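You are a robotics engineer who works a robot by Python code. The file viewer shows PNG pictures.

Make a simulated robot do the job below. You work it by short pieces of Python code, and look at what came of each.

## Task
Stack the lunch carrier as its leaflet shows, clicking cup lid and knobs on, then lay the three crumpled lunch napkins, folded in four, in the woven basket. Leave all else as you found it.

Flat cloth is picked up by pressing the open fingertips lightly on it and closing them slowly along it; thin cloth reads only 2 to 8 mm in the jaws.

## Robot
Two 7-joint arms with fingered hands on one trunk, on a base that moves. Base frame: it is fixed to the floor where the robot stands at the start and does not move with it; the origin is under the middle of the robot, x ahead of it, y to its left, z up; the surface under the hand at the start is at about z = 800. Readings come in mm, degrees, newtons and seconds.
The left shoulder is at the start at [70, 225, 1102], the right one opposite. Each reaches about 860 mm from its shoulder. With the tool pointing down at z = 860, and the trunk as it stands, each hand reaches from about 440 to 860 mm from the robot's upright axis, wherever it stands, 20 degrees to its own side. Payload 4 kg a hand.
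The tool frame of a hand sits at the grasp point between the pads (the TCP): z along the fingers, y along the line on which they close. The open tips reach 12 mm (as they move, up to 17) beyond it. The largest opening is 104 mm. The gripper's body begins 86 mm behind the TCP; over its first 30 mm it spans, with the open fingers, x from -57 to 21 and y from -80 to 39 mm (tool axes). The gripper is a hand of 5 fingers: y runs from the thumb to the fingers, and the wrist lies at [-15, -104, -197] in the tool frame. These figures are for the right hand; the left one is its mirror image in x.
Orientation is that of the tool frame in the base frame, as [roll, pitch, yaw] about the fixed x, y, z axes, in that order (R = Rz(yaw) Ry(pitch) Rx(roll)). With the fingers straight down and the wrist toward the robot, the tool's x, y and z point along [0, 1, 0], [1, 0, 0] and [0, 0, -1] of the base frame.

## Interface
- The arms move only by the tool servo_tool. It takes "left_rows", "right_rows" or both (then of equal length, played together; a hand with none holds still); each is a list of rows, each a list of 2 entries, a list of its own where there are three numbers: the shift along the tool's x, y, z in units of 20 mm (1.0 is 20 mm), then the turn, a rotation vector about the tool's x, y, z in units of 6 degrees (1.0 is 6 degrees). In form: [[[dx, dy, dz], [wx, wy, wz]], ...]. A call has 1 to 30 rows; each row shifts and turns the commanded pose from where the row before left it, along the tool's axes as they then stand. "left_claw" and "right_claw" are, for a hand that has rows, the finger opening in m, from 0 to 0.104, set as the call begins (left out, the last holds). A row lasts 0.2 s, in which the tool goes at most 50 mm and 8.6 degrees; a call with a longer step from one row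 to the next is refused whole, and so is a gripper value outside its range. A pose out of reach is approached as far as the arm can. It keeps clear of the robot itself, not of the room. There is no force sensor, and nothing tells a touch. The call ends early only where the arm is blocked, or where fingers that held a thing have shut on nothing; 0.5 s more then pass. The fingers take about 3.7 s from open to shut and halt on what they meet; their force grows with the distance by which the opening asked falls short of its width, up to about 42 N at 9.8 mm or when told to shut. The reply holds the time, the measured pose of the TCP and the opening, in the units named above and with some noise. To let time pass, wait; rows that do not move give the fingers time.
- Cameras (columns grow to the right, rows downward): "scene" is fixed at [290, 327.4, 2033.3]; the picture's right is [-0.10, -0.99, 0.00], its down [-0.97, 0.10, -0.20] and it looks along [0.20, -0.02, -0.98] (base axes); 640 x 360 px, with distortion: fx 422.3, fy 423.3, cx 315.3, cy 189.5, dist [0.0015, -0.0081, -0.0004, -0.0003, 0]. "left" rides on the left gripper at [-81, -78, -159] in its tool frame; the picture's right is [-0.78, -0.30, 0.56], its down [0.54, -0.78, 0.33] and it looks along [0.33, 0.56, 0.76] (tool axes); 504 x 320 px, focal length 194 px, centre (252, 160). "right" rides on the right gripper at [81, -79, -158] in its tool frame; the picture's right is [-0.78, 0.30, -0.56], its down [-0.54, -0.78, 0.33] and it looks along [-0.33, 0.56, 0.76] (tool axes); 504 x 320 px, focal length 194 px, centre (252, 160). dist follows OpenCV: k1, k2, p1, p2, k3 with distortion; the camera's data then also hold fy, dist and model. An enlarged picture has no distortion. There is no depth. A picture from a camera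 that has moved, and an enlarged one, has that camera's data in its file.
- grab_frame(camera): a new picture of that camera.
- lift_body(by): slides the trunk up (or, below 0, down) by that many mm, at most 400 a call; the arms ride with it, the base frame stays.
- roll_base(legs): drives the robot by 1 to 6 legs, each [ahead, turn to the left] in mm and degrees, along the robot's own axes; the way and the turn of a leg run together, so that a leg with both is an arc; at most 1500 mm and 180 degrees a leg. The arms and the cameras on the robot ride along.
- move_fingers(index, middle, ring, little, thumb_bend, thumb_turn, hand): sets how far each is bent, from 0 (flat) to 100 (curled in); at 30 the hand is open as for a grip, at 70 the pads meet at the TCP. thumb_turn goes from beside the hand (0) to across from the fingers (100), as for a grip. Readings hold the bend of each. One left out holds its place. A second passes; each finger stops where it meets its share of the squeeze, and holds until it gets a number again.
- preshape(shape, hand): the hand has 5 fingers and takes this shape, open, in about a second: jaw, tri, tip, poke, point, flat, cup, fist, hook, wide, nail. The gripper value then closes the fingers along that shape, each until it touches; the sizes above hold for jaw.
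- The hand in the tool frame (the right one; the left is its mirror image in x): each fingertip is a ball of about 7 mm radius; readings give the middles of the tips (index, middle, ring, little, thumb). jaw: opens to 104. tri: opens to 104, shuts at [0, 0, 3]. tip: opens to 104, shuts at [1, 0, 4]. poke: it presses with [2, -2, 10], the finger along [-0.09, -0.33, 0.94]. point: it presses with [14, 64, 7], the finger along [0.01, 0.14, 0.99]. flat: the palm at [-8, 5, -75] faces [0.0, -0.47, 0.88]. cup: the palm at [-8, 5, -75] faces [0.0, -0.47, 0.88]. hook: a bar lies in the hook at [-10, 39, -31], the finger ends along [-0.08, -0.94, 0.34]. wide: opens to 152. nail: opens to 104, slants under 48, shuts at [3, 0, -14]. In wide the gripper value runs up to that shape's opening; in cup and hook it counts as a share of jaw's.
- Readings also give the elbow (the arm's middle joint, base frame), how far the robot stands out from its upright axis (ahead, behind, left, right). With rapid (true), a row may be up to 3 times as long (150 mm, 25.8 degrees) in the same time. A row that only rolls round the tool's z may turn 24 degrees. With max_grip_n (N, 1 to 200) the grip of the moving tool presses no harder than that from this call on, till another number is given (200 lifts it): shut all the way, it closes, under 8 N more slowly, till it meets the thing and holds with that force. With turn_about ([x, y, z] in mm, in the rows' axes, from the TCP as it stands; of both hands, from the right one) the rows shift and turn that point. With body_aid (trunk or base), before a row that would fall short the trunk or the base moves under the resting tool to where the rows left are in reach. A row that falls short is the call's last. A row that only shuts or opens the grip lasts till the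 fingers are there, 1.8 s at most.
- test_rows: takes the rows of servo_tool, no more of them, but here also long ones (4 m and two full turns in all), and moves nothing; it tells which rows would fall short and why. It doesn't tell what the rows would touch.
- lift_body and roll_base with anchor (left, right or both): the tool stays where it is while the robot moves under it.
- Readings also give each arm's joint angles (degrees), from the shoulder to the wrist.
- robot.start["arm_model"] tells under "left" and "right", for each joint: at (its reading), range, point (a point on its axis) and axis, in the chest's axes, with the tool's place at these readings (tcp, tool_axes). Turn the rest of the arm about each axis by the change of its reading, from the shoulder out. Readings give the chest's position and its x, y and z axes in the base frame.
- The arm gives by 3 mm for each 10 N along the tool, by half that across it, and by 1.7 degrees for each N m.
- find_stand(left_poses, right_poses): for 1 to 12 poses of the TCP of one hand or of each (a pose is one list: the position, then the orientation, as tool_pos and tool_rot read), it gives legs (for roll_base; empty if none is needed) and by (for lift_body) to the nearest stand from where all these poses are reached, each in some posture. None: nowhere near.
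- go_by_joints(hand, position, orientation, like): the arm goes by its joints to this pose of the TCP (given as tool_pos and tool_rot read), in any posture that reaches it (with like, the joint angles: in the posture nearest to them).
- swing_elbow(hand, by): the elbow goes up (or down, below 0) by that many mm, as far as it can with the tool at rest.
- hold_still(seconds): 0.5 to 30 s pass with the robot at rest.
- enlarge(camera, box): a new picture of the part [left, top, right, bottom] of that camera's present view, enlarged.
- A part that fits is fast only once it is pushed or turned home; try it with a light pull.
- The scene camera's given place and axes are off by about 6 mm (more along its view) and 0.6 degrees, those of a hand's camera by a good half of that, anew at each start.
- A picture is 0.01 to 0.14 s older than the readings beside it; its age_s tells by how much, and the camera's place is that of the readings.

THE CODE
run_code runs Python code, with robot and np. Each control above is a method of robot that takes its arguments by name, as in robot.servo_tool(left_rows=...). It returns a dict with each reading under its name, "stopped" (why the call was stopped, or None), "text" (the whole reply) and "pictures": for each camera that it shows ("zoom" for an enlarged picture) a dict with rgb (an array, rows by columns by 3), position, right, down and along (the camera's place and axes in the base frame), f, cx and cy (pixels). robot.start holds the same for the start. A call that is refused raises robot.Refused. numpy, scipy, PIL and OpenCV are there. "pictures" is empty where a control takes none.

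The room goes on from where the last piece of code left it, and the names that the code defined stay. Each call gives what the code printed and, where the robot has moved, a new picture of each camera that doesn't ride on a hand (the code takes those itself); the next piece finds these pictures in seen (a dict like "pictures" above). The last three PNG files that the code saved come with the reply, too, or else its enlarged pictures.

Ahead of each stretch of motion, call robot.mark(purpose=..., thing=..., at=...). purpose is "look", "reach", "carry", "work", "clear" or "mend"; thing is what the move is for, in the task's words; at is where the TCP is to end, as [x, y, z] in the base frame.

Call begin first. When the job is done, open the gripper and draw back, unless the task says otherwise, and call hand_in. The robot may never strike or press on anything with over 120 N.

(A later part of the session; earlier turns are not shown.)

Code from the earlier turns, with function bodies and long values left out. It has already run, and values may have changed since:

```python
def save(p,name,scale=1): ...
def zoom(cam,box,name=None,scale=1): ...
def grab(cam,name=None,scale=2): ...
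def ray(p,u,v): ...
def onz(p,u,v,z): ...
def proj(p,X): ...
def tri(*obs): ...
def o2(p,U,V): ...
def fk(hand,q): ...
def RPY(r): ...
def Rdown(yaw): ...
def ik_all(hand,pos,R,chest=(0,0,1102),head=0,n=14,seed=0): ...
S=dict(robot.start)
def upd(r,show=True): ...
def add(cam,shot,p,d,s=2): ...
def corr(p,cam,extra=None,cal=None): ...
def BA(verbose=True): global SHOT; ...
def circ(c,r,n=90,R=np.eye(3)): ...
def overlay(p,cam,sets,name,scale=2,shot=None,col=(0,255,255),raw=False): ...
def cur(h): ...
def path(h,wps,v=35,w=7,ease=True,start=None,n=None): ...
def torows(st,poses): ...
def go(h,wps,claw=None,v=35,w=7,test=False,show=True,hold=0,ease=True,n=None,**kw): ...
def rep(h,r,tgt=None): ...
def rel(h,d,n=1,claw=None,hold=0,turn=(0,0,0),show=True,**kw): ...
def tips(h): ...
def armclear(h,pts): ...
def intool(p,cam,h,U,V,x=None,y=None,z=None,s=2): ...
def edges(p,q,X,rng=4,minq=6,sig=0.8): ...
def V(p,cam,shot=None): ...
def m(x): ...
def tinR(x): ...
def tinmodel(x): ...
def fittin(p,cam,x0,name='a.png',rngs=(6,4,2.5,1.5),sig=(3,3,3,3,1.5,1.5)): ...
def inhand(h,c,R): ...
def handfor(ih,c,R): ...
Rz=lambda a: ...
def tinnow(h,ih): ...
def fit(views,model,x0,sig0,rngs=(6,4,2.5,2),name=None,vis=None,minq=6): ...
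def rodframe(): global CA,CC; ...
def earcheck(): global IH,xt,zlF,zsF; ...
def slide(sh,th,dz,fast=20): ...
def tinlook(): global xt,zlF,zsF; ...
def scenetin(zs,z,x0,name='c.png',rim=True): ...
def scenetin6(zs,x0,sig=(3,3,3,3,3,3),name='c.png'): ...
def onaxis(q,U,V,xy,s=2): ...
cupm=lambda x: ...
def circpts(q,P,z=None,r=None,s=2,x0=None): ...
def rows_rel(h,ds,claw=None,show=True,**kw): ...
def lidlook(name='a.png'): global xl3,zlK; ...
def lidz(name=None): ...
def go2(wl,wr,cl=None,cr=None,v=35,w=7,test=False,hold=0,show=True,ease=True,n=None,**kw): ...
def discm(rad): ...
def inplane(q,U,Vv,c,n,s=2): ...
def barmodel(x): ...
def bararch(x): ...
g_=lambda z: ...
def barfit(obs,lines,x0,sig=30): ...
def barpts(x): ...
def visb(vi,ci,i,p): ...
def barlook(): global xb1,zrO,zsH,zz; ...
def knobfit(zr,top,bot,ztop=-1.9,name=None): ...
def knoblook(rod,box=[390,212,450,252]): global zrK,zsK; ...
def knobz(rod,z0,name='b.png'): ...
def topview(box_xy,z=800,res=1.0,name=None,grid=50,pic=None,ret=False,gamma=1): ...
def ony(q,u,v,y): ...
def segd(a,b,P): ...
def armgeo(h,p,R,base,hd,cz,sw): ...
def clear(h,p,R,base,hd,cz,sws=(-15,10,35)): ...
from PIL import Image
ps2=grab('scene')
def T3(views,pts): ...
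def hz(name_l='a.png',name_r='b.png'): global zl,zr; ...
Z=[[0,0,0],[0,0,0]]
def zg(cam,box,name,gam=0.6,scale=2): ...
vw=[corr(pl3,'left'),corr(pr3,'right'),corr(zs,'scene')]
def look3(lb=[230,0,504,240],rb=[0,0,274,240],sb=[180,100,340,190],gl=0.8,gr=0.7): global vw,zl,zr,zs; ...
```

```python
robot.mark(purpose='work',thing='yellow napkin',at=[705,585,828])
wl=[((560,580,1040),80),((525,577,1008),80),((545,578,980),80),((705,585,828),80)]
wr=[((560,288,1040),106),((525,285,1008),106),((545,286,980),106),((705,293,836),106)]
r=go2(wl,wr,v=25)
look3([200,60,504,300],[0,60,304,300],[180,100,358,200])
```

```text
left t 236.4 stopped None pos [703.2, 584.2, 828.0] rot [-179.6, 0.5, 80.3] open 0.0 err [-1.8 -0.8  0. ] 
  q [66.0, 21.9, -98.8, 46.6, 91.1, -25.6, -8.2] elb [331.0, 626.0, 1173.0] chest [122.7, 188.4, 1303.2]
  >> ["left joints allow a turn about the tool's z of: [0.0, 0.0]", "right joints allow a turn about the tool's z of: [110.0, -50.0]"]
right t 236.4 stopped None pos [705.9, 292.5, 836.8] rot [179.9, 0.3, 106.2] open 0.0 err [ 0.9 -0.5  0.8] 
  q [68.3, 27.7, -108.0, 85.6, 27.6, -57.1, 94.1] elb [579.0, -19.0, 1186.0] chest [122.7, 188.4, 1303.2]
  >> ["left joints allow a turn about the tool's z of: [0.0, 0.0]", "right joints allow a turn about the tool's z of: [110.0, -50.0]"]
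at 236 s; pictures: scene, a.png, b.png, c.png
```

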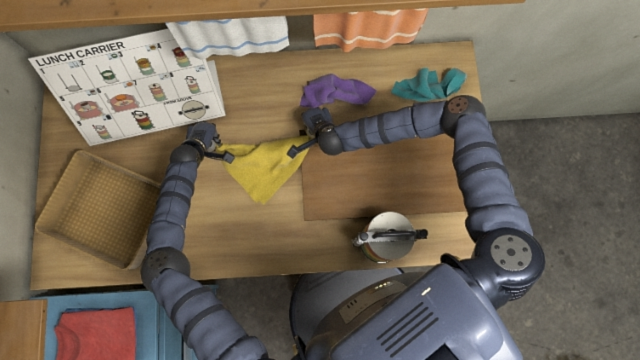

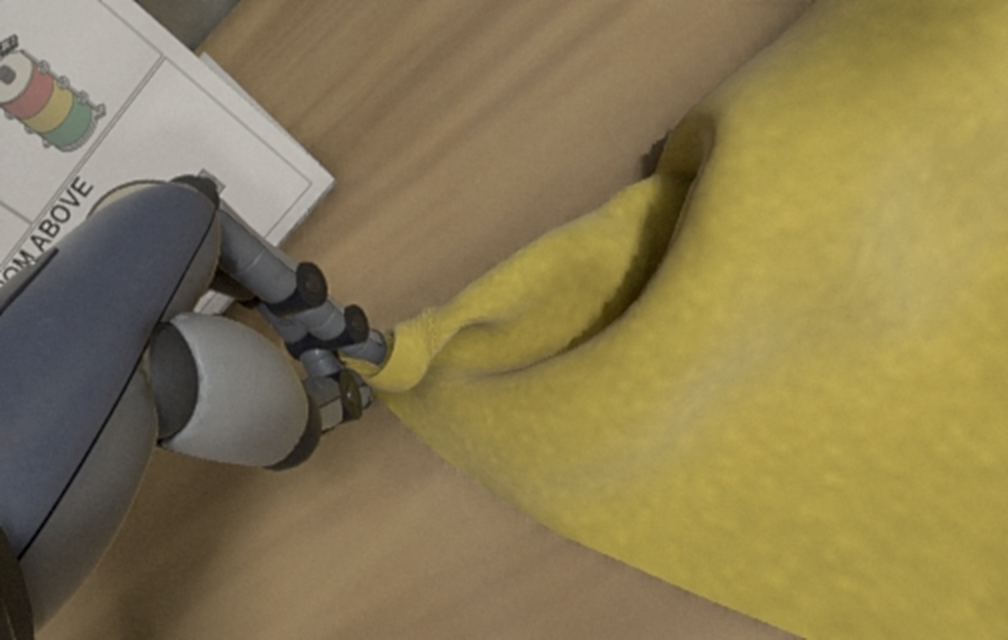

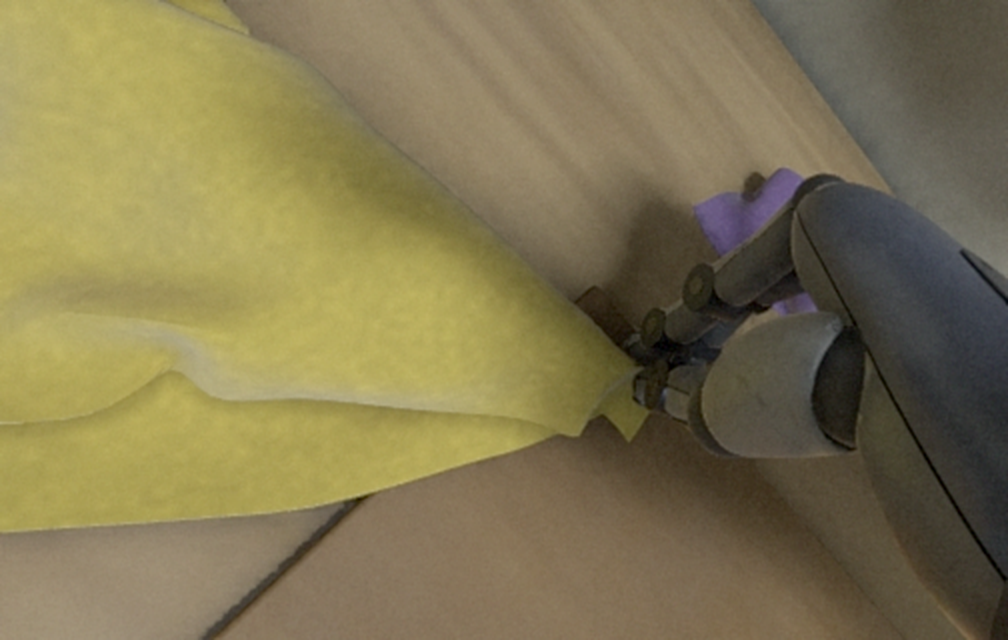

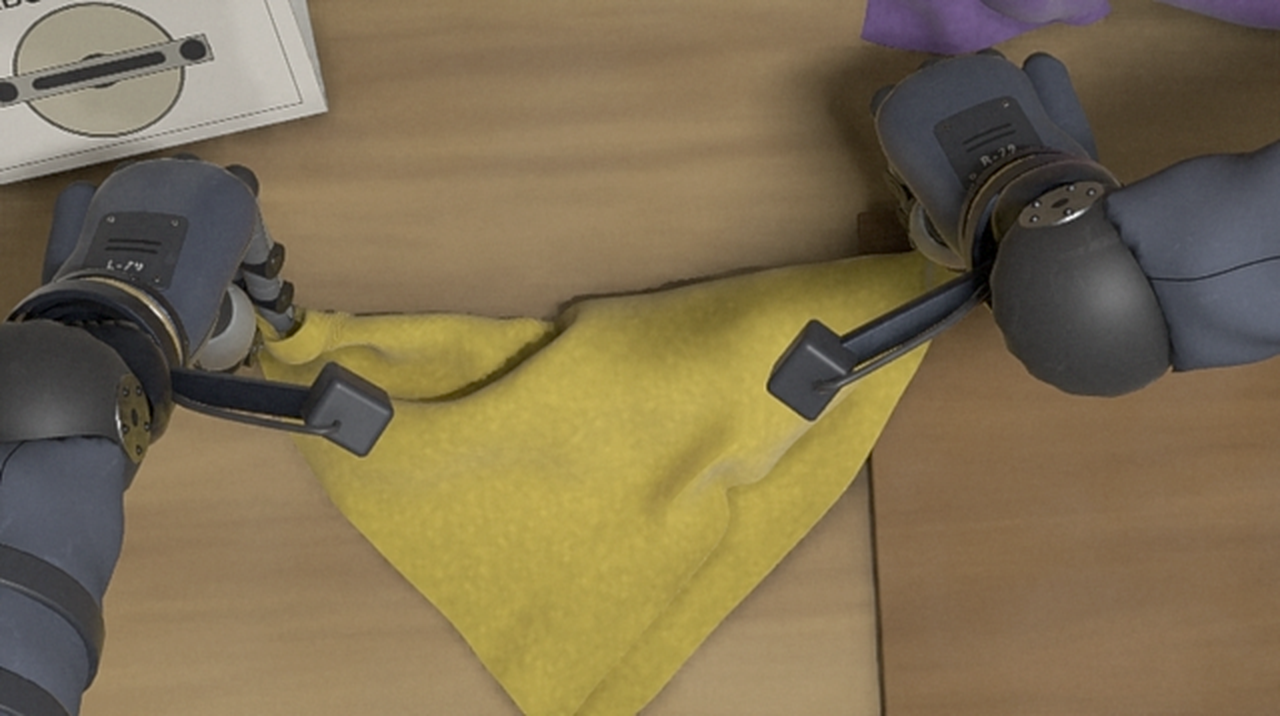

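```python
def tv(box,name='c.png',z=801,res=0.5,grid=50,gam=0.8):
    # enlarged scene picture of a table box, rectified
    q=corr(ps2,'scene')
    P=np.array([proj(q,np.array([x,y,z])) for x in box[:2] for y in box[2:]]).reshape(-1,2)
    b=[max(0,P[:,0].min()),max(0,P[:,1].min()),min(640,P[:,0].max()),min(360,P[:,1].max())]
    p=robot.enlarge(camera='scene',box=[int(v) for v in b])['pictures']['zoom']
    q=corr(p,'scene')
    xs=np.arange(box[1],box[0],-res);ys=np.arange(box[3],box[2],-res)
    X,Y=np.meshgrid(xs,ys,indexing='ij')
    D=np.stack([X,Y,np.full_like(X,z)],-1)-np.array(q['position'])
    zc=D@np.array(q['along']);u=q['cx']+q['f']*(D@np.array(q['right']))/zc;v=q['cy']+q.get('fy',q['f'])*(D@np.array(q['down']))/zc
    import cv2
    im=cv2.remap(((p['rgb']/255.)**gam*255).astype(np.uint8),u.astype(np.float32),v.astype(np.float32),cv2.INTER_CUBIC)
    raw=im.copy()
    for x in range(int(np.ceil(box[0]/grid))*grid,box[1],grid):
        r_=int(round((box[1]-x)/res)); cv2.putText(im,str(x),(2,r_+4),cv2.FONT_HERSHEY_SIMPLEX,0.45,(255,255,255),1,cv2.LINE_AA)
        for y in range(int(np.ceil(box[2]/grid))*grid,box[3],grid):
            c_=int(round((box[3]-y)/res)); cv2.drawMarker(im,(c_,r_),(255,255,255),cv2.MARKER_CROSS,7,1)
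    for y in range(int(np.ceil(box[2]/grid))*grid,box[3],grid):
        c_=int(round((box[3]-y)/res)); cv2.putText(im,str(y),(c_-14,14),cv2.FONT_HERSHEY_SIMPLEX,0.45,(255,255,255),1,cv2.LINE_AA)
    Image.fromarray(im).save(name)
    global TVB; TVB=(box,res,z,raw,q)
    print('tv: x=%g-%g*row, y=%g-%g*col'%(box[1],res,box[3],res))
    return q
tv([460,620,370,590],'c.png',res=0.2,grid=20)
zl=zg('left',[380,220,504,320],'a.png',0.8)
pr=grab('right','b.png')
```

```text
tv: x=620-0.2*row, y=590-0.2*col
at 236 s; pictures: c.png, a.png, b.png
```

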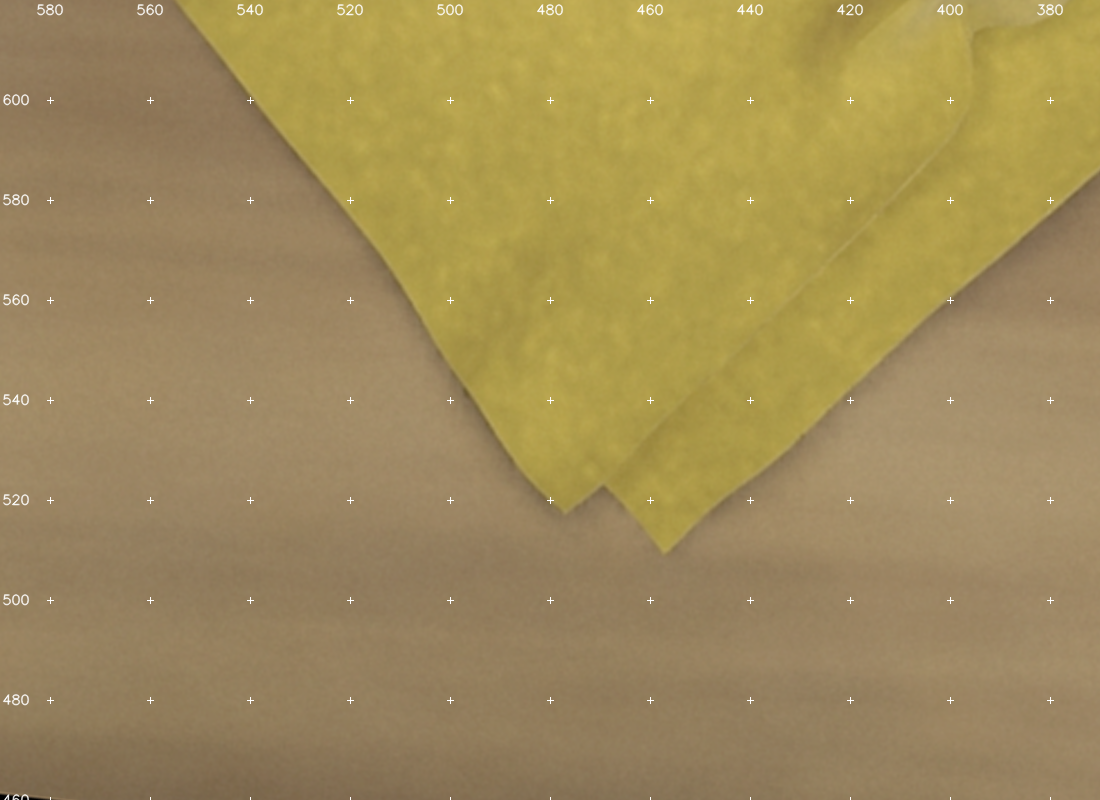

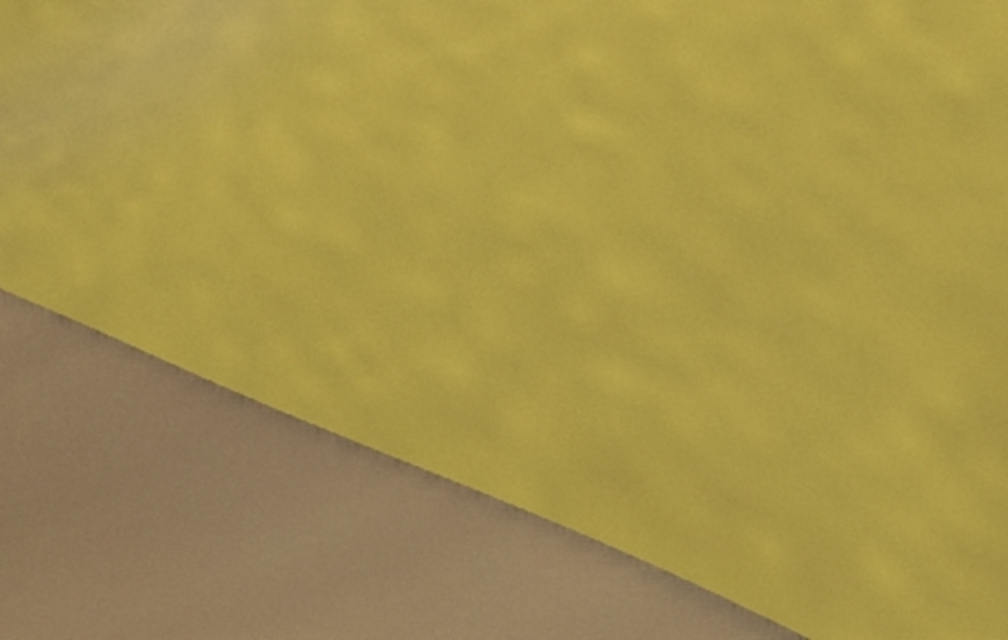

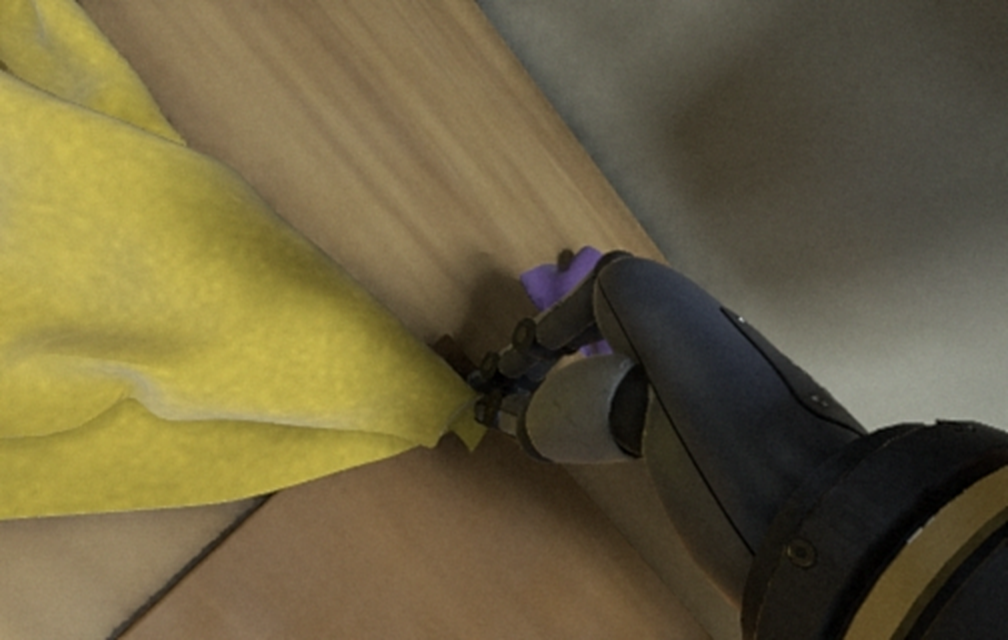

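```python
robot.mark(purpose='reach',thing='yellow napkin',at=[529,442,835])
D=np.array([509.3,457.]);e=np.array([0.669,-0.743]);n_=np.array([0.743,0.669])
c=D+26*e+5*n_;print(c)
st=cur('left')
poses=[st]*3+path('left',[((700,590,865),78),((640,545,885),65),((545,460,865),44),((c[0],c[1],832),42)],v=30)
r=robot.servo_tool(left_rows=torows(st,poses),left_claw=0.026);upd(r)
zl=zg('left',[190,130,380,250],'a.png',0.8)
tv([460,800,250,680],'c.png',res=0.45)
```

```text
[530.4 441. ]
stopped None t 240.5
left [530.1, 440.5, 830.4] [-179.9, -0.4, 41.9] open 25.7 q [67.4, 38.3, -109.0, 93.2, 75.1, -22.8, -11.8] elb [264.0, 691.0, 1192.0]
right [705.9, 292.3, 836.8] [179.8, 0.3, 106.1] open 0.0 q [68.4, 27.7, -107.9, 85.8, 27.6, -57.3, 94.1] elb [579.0, -19.0, 1186.0]
tv: x=800-0.45*row, y=680-0.45*col
at 241 s; pictures: scene, a.png, c.png
```

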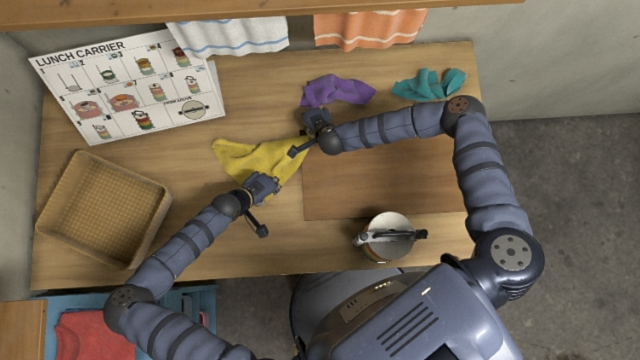

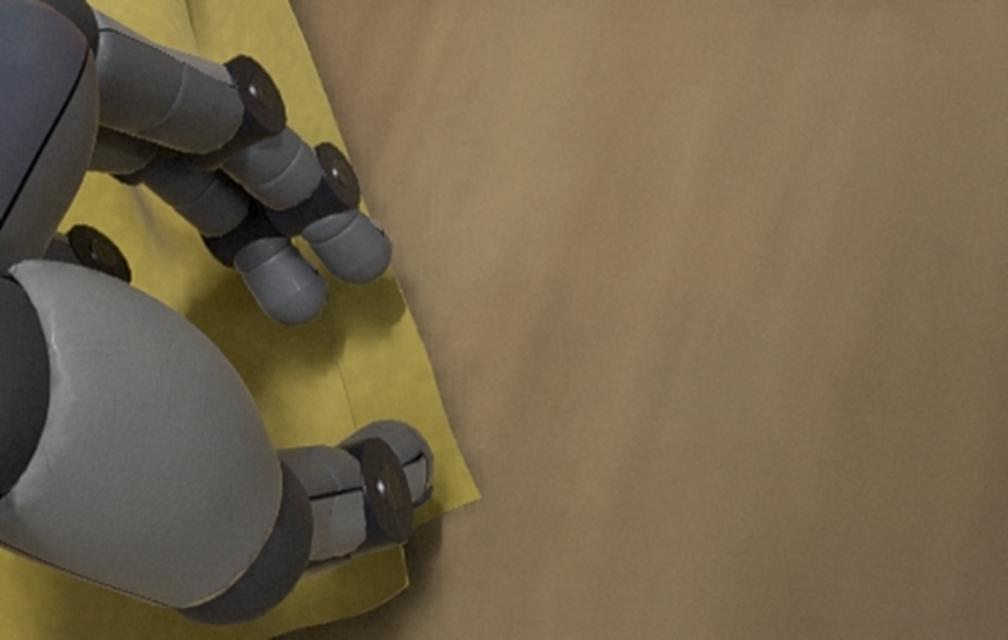

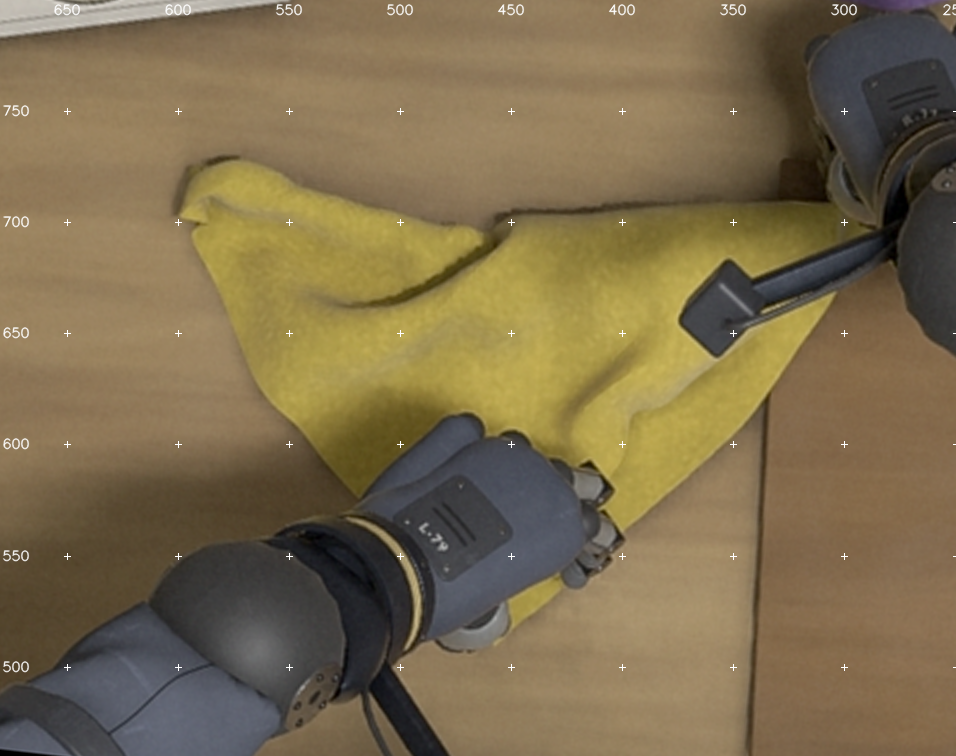

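```python
q=corr(zl,'left')
def on(q,pts,z=802): return [np.round(onz(q,u/2,v/2,z)[:2],1) for u,v in pts]
P=on(q,[(481,497),(400,285),(345,380),(353,425),(409,586)])
print(P,[(round((p-D)@e,1),round((p-D)@n_,1)) for p in P])
print(tips('left'))
```

```text
[array([508.7, 458.5]), array([540.3, 422.9]), array([546.8, 445.8]), array([541.5, 454.1]), array([518.2, 478.9])] [(np.float64(-1.5), np.float64(0.6)), (np.float64(46.1), np.float64(0.2)), (np.float64(33.4), np.float64(20.4)), (np.float64(23.7), np.float64(22.0)), (np.float64(-10.3), np.float64(21.3))]
[[538.2 420.4 826.5]
 [549.4 431.2 826. ]
 [544.1 463.  885.7]
 [551.2 470.3 891.5]
 [516.1 456.3 828.1]]
at 241 s; pictures: none, as the robot has not moved
```

```python
robot.mark(purpose='work',thing='yellow napkin',at=[531,442,811])
c2=c+1.5*n_
r=go('left',[((c2[0],c2[1],811),42)],v=10)
zl=zg('left',[190,150,316,230],'a.png',0.8)
r=robot.servo_tool(left_rows=[Z]*5,left_claw=0.0,max_grip_n=7.5);upd(r)
print(S['left_fingertips'])
zl=zg('left',[190,150,316,230],'b.png',0.8)
```

```text
left t 241.6 stopped None pos [532.2, 442.0, 813.0] rot [179.7, -0.1, 41.9] open 25.7 err [ 0.7 -0.   2. ] 
  q [65.6, 37.0, -109.3, 89.6, 79.0, -20.8, -16.7] elb [267.0, 685.0, 1183.0] chest [122.4, 188.1, 1302.5]
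  >> ["left joints allow a turn about the tool's z of: [0.0, 0.0]"]
stopped None t 244.5
left [532.7, 440.6, 814.2] [179.8, 0.0, 41.8] open 0.0 q [65.7, 36.9, -109.2, 89.7, 79.2, -21.0, -16.7] elb [268.0, 685.0, 1183.0]
right [705.4, 292.4, 836.9] [179.8, 0.3, 106.1] open 0.0 q [68.4, 27.7, -107.9, 85.8, 27.6, -57.3, 94.2] elb [579.0, -19.0, 1186.0]
[[-9.2, 0.3, 2.3], [9.3, 4.2, 5.5], [24.2, -5.5, -65.5], [36.8, -5.7, -69.8], [1.1, -5.8, 4.5]]
at 245 s; pictures: scene, a.png, b.png
```

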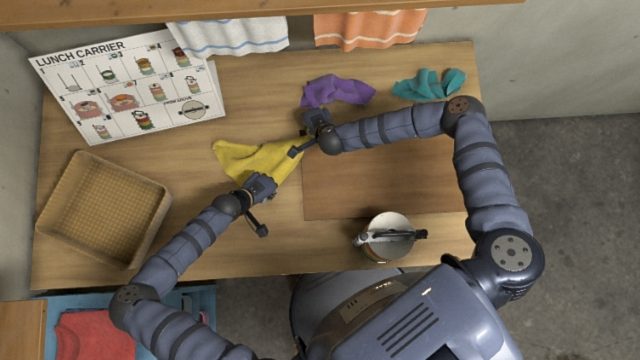

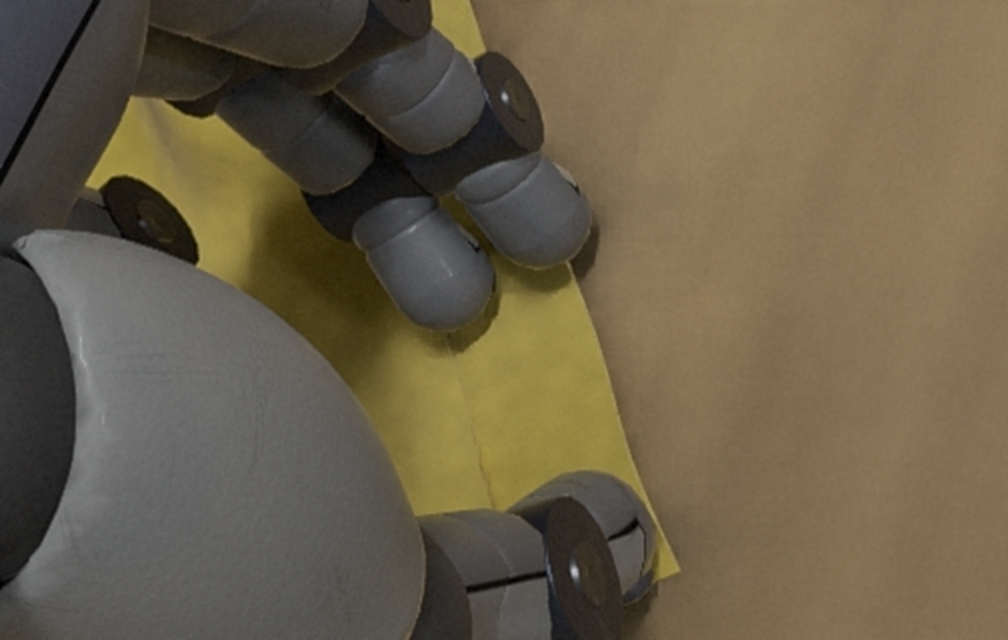

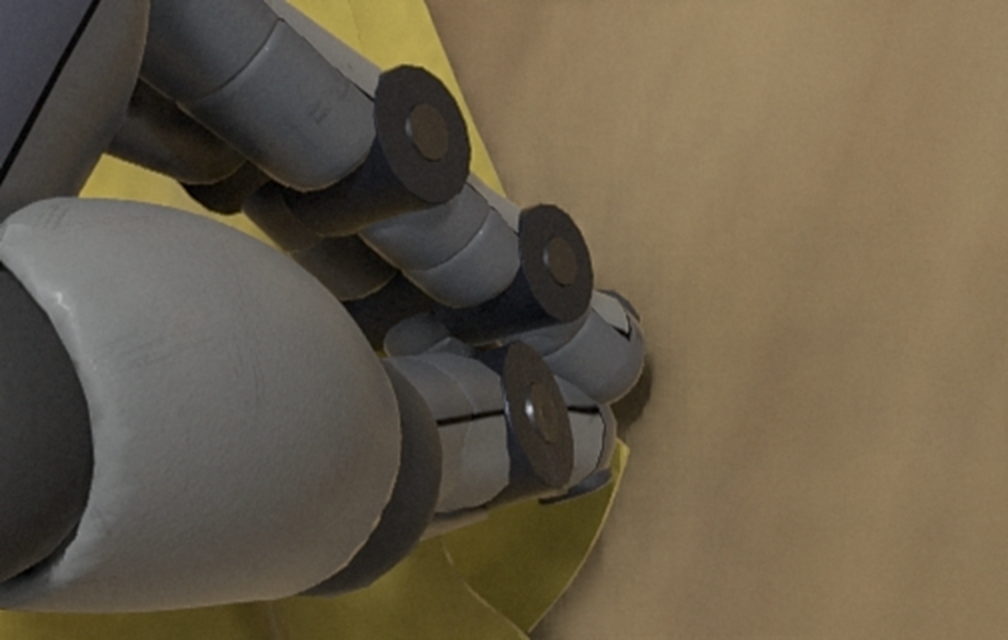

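```python
robot.mark(purpose='carry',thing='yellow napkin',at=[532,445,835])
r=go('left',[((532,445,835),42)],v=10,max_grip_n=12)
print(S['left_fingertips'])
zl=zg('left',[190,130,380,250],'a.png',0.8)
zr=zg('right',[0,130,190,320],'b.png',0.8)
```

```text
left t 245.7 stopped None pos [531.1, 446.6, 832.2] rot [179.9, 0.1, 41.9] open 0.0 err [-0.9  1.6 -2.8] 
  q [67.5, 38.9, -108.6, 92.6, 79.4, -23.0, -16.0] elb [262.0, 693.0, 1194.0] chest [123.0, 188.5, 1302.5]
  >> ["left joints allow a turn about the tool's z of: [0.0, 0.0]"]
[[-9.2, 1.6, 4.0], [5.6, 4.9, 5.7], [25.1, -4.0, -66.1], [37.0, -4.4, -70.6], [-0.5, -4.3, 3.3]]
at 246 s; pictures: scene, a.png, b.png
```

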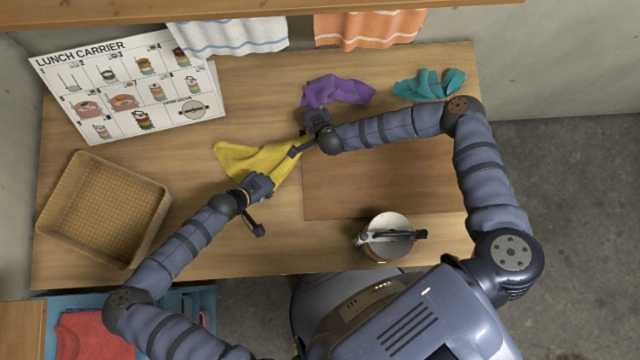

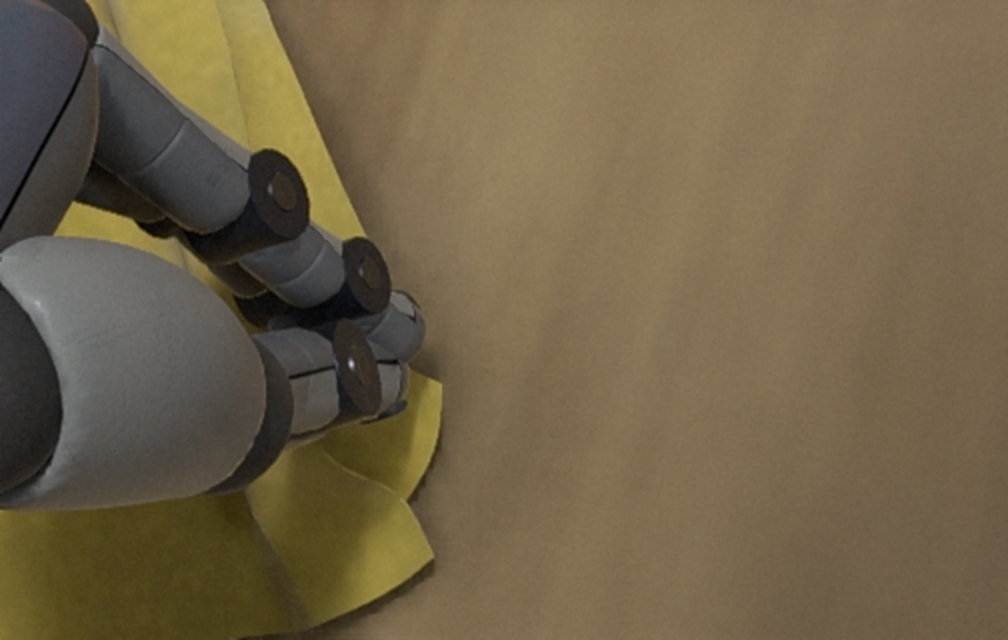

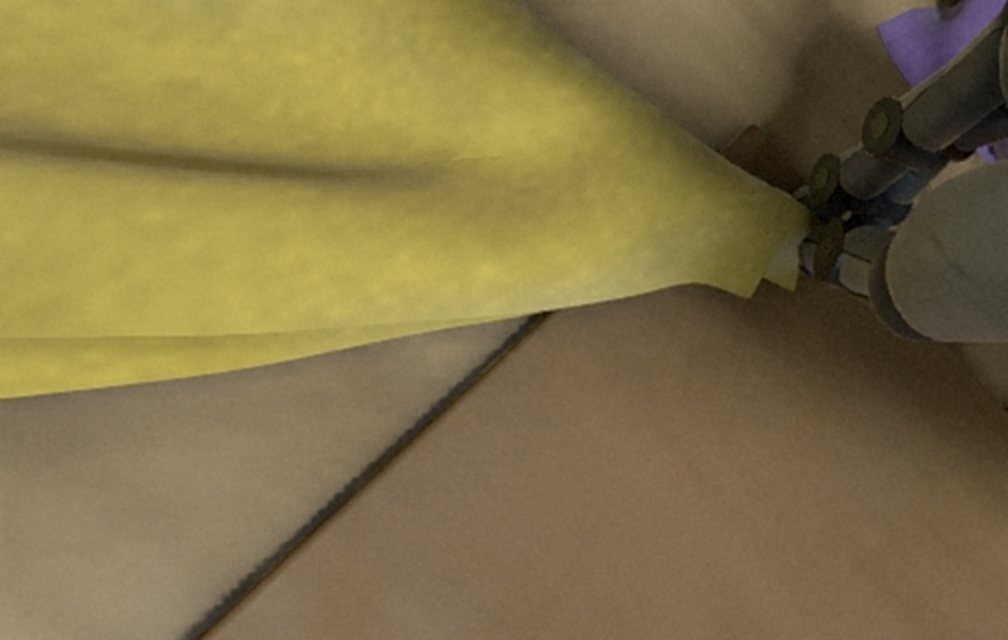

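```python
robot.mark(purpose='carry',thing='yellow napkin',at=[630,590,1100])
r=go2([((560,490,900),44),((610,565,1010),47),((630,588,1100),50)],[((690,312,900),104),((650,346,1010),102),((630,364,1100),100)],v=28,hold=2)
look3([230,0,504,300],[0,0,274,300],[170,90,348,190])
```

```text
left t 249.2 stopped None pos [629.9, 588.3, 1100.3] rot [180.0, 0.1, 50.1] open 0.0 err [-0.1  0.3  0.3] 
  q [91.8, 45.1, -93.9, 80.2, 110.9, -55.2, -33.0] elb [253.0, 718.0, 1310.0] chest [123.0, 188.8, 1303.2]
  >> ["left joints allow a turn about the tool's z of: [80.0, -200.0]", "right joints allow a turn about the tool's z of: [100.0, -230.0]"]
right t 249.2 stopped None pos [630.3, 364.4, 1099.9] rot [-180.0, 0.2, 99.9] open 0.0 err [ 0.3  0.4 -0.1] 
  q [91.2, 20.9, -92.4, 106.1, 53.8, -92.7, 96.8] elb [601.0, 30.0, 1309.0] chest [123.0, 188.8, 1303.2]
  >> ["left joints allow a turn about the tool's z of: [80.0, -200.0]", "right joints allow a turn about the tool's z of: [100.0, -230.0]"]
at 250 s; pictures: scene, a.png, b.png, c.png
```

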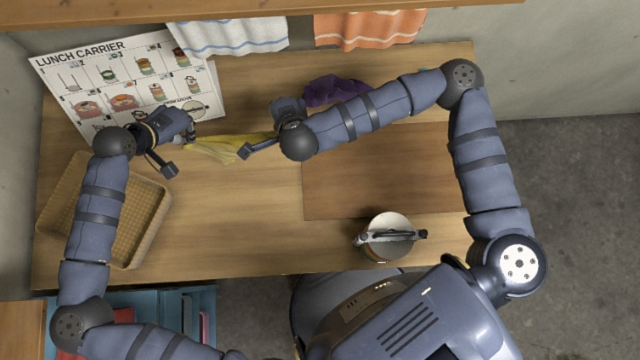

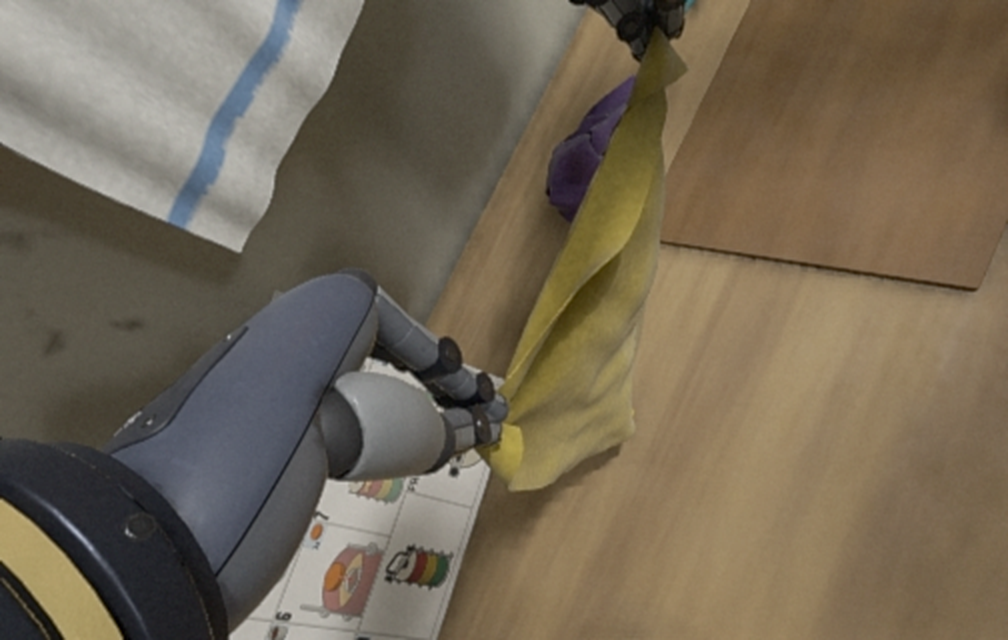

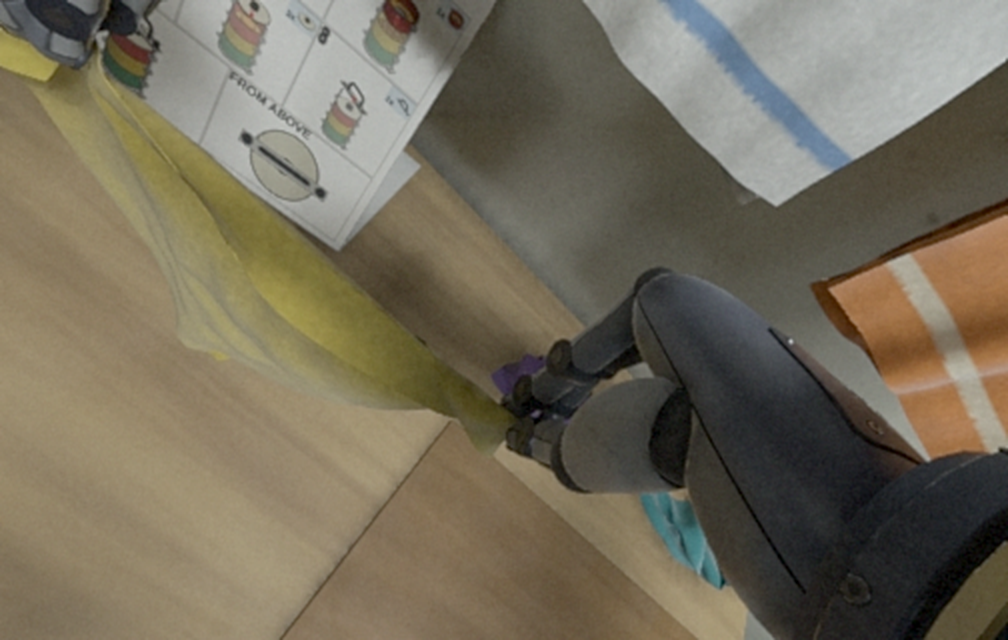

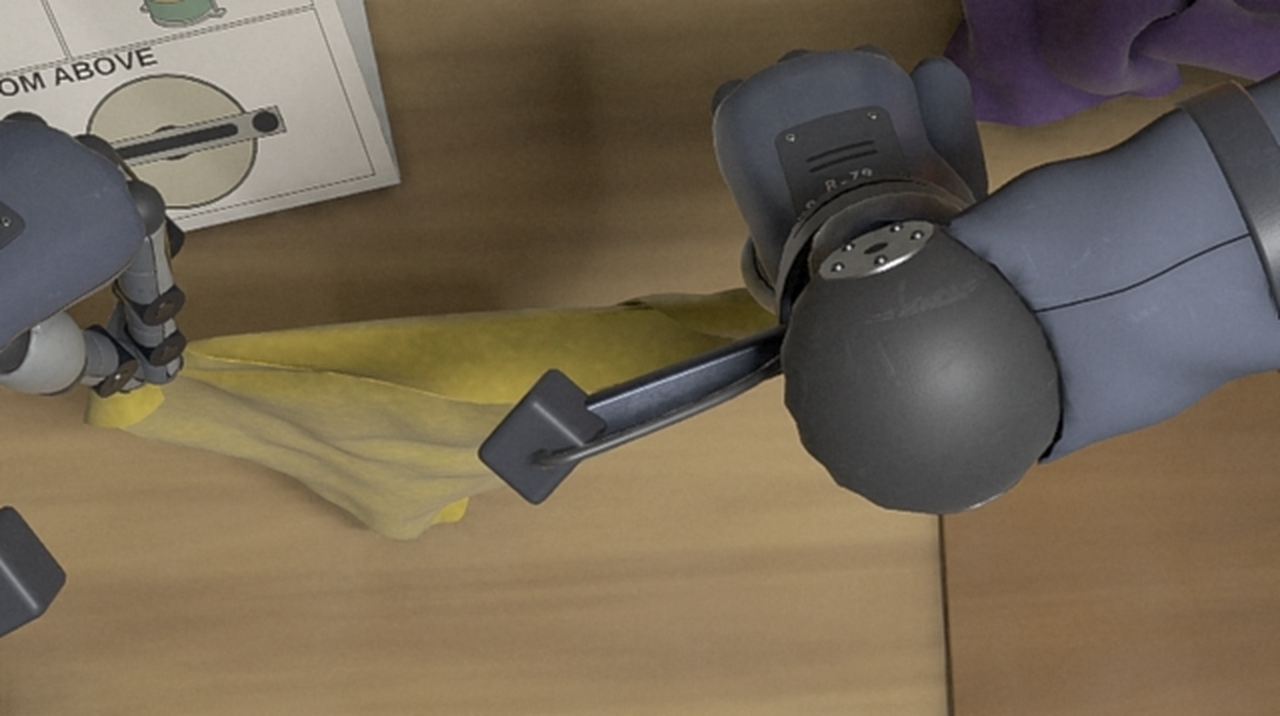

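```python
look3([225,150,335,250],[0,0,110,80],[178,125,232,156])
```

```text
at 251 s; pictures: a.png, b.png, c.png
```

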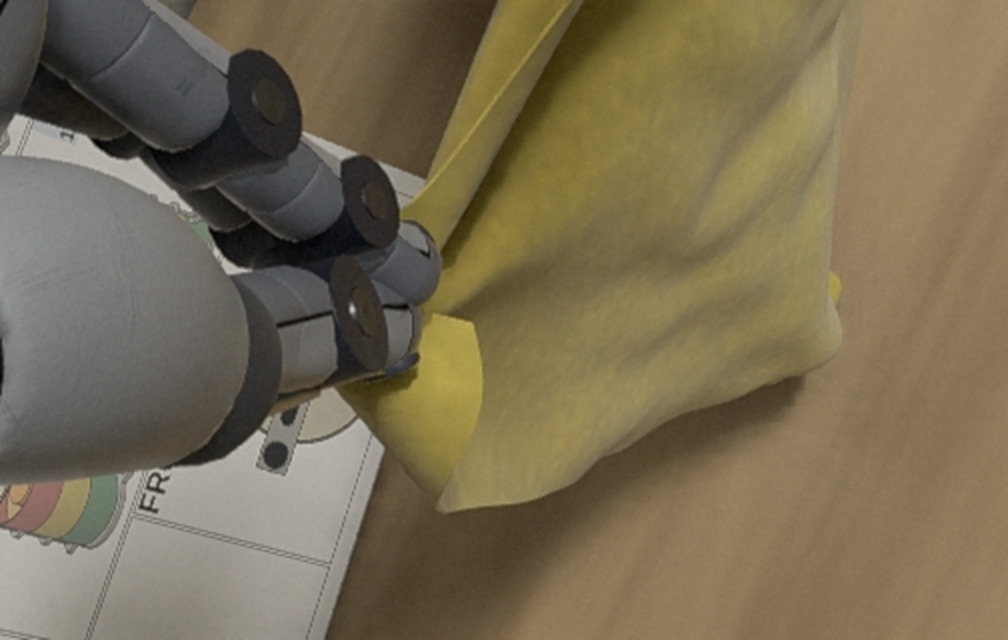

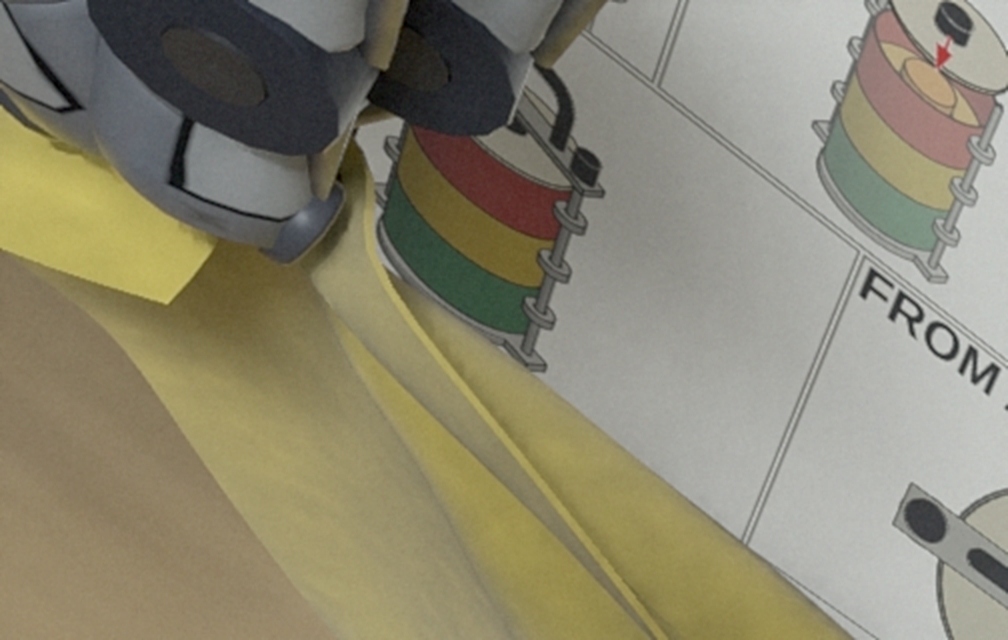

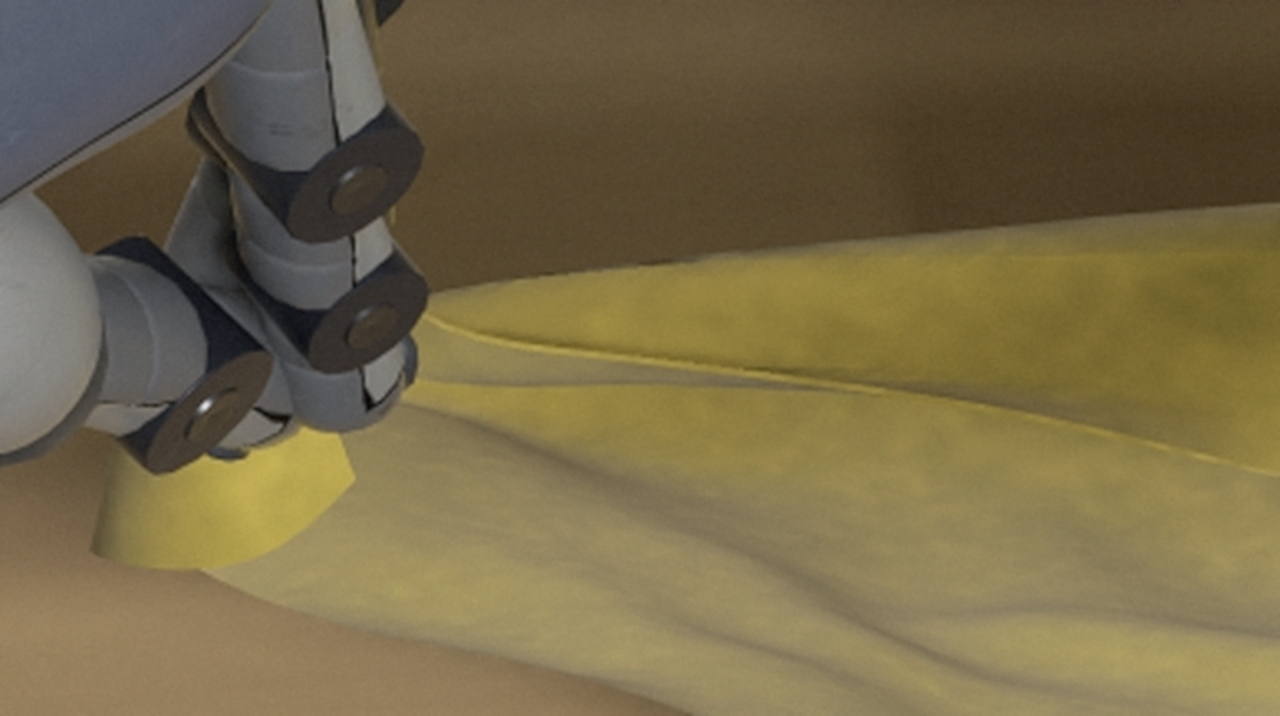

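```python
robot.mark(purpose='mend',thing='yellow napkin',at=[500,535,815])
wl=[((680,580,1090),52),((690,575,1070),54),((670,570,1030),55),((530,540,850),60),((495,532,816),62)]
wr=[((680,356,1090),100),((692,352,1070),100),((680,347,1030),100),((590,324,860),104),((568,321,838),106)]
for a,b in zip(wl,wr): print(np.linalg.norm(np.array(a[0])-b[0]))
print(clear('right',(568,321,838),Rdown(106),(122,188),21.8,1303),clear('left',(530,540,850),Rdown(60),(122,188),21.8,1303))
r=go2(wl,wr,v=28)
zl=zg('left',[190,130,380,250],'a.png',0.8)
tv([440,800,250,680],'c.png',res=0.45)
```

```text
224.0
223.00896842952304
223.22410264126944
224.4014260204244
224.3524013689178
42.87770635431987 32.435472520713006
left t 254.7 stopped None pos [494.8, 532.5, 817.0] rot [-179.8, -0.1, 62.1] open 0.0 err [-0.2  0.5  1. ] 
  q [61.6, 51.6, -105.6, 97.2, 52.0, -20.1, 16.4] elb [191.0, 723.0, 1194.0] chest [122.7, 188.2, 1302.9]
  >> ["left joints allow a turn about the tool's z of: [0.0, -170.0]", "right joints allow a turn about the tool's z of: [100.0, -90.0]"]
right t 254.7 stopped None pos [567.3, 321.2, 838.0] rot [-180.0, -0.1, 106.3] open 0.0 err [-0.7  0.2  0. ] 
  q [64.0, 21.9, -110.6, 102.7, 19.6, -76.9, 108.9] elb [569.0, 10.0, 1159.0] chest [122.7, 188.2, 1302.9]
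  >> ["left joints allow a turn about the tool's z of: [0.0, -170.0]", "right joints allow a turn about the tool's z of: [100.0, -90.0]"]
tv: x=800-0.45*row, y=680-0.45*col
at 255 s; pictures: scene, a.png, c.png
```

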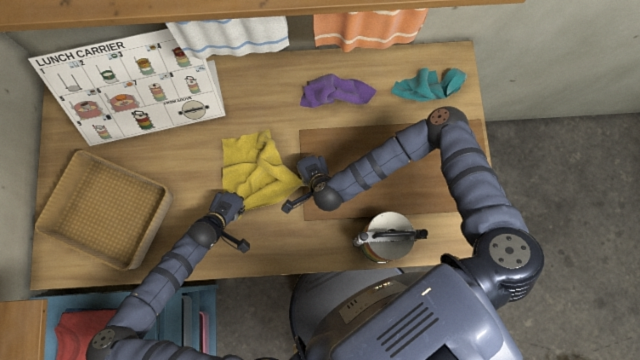

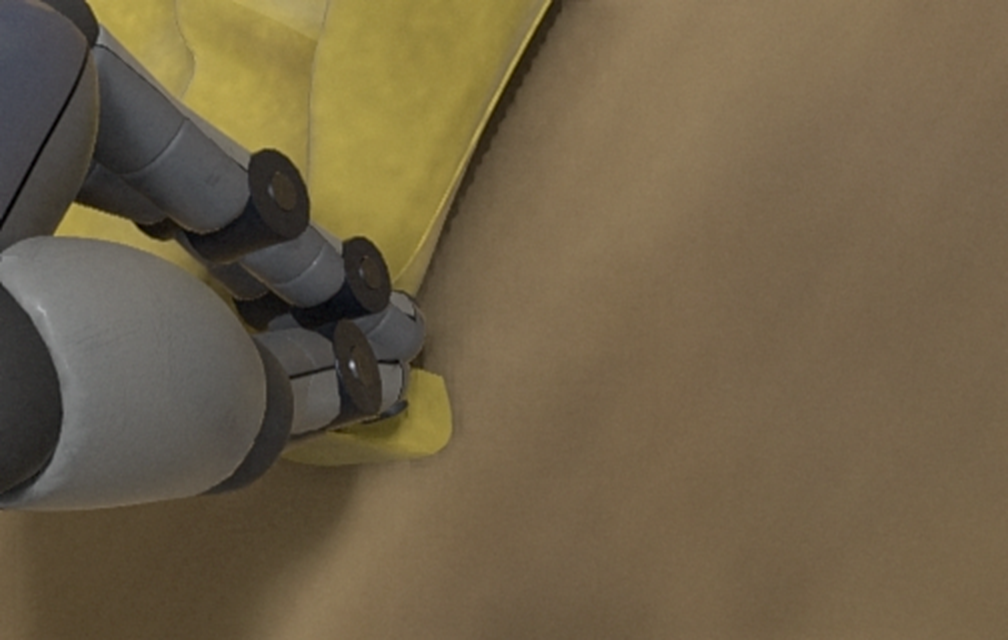

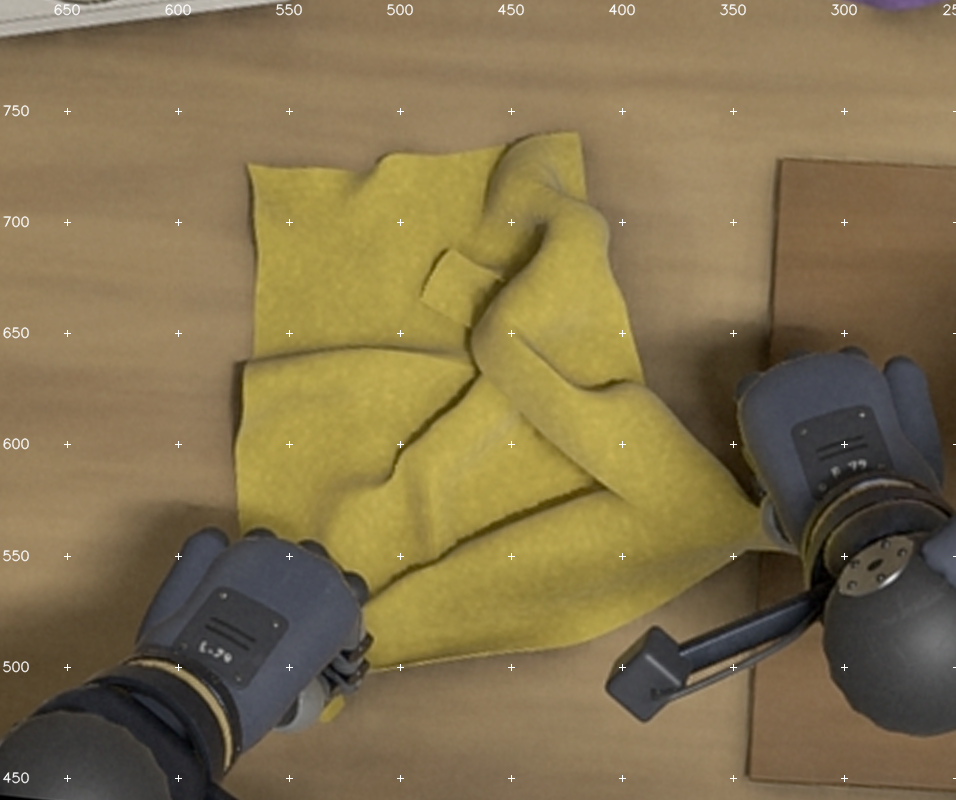

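```python
robot.mark(purpose='reach',thing='yellow napkin',at=[700,556,832])
def seq2(pl_,pr_,cl=None,cr=None,test=False,**kw):
    sl,sr=cur('left'),cur('right')
    n=max(len(pl_),len(pr_))
    pl_=list(pl_)+[pl_[-1] if pl_ else sl]*(n-len(pl_)); pr_=list(pr_)+[pr_[-1] if pr_ else sr]*(n-len(pr_))
    a=dict(left_rows=torows(sl,pl_),right_rows=torows(sr,pr_))
    if test: print(robot.test_rows(**a)['text'][:600]); return
    if cl is not None: a['left_claw']=cl/1000
    if cr is not None: a['right_claw']=cr/1000
    r=robot.servo_tool(**a,**kw);upd(r);return r
sl,sr=cur('left'),cur('right')
p0=(np.array([494.8,532.5,813.5]),sl[1])
PL=[p0]*4+path('left',[((497,534,850),63),((560,545,880),68),((670,555,865),74),((700,556,832),75)],v=32,start=p0)
PR=[sr]*6+path('right',[((560,325,875),105),((510,400,875),100),((492,440,850),95)],v=25)
print(len(PL),len(PR))
r=seq2(PL,PR,cl=26,cr=26)
zl=zg('left',[190,130,380,250],'a.png',0.8)
zr=zg('right',[60,60,334,260],'b.png',0.8)
tv([440,800,250,680],'c.png',res=0.45)
```

```text
14 15
stopped None t 258.0
left [699.5, 556.9, 831.1] [-179.9, -0.2, 75.0] open 25.4 q [65.5, 22.4, -97.2, 51.0, 87.7, -26.4, -9.1] elb [328.0, 628.0, 1171.0]
right [492.2, 440.2, 850.4] [-179.8, 0.2, 94.7] open 25.4 q [56.9, -3.0, -102.4, 84.9, 23.5, -93.6, 114.4] elb [511.0, 140.0, 1120.0]
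tv: x=800-0.45*row, y=680-0.45*col
at 258 s; pictures: scene, a.png, b.png, c.png
```

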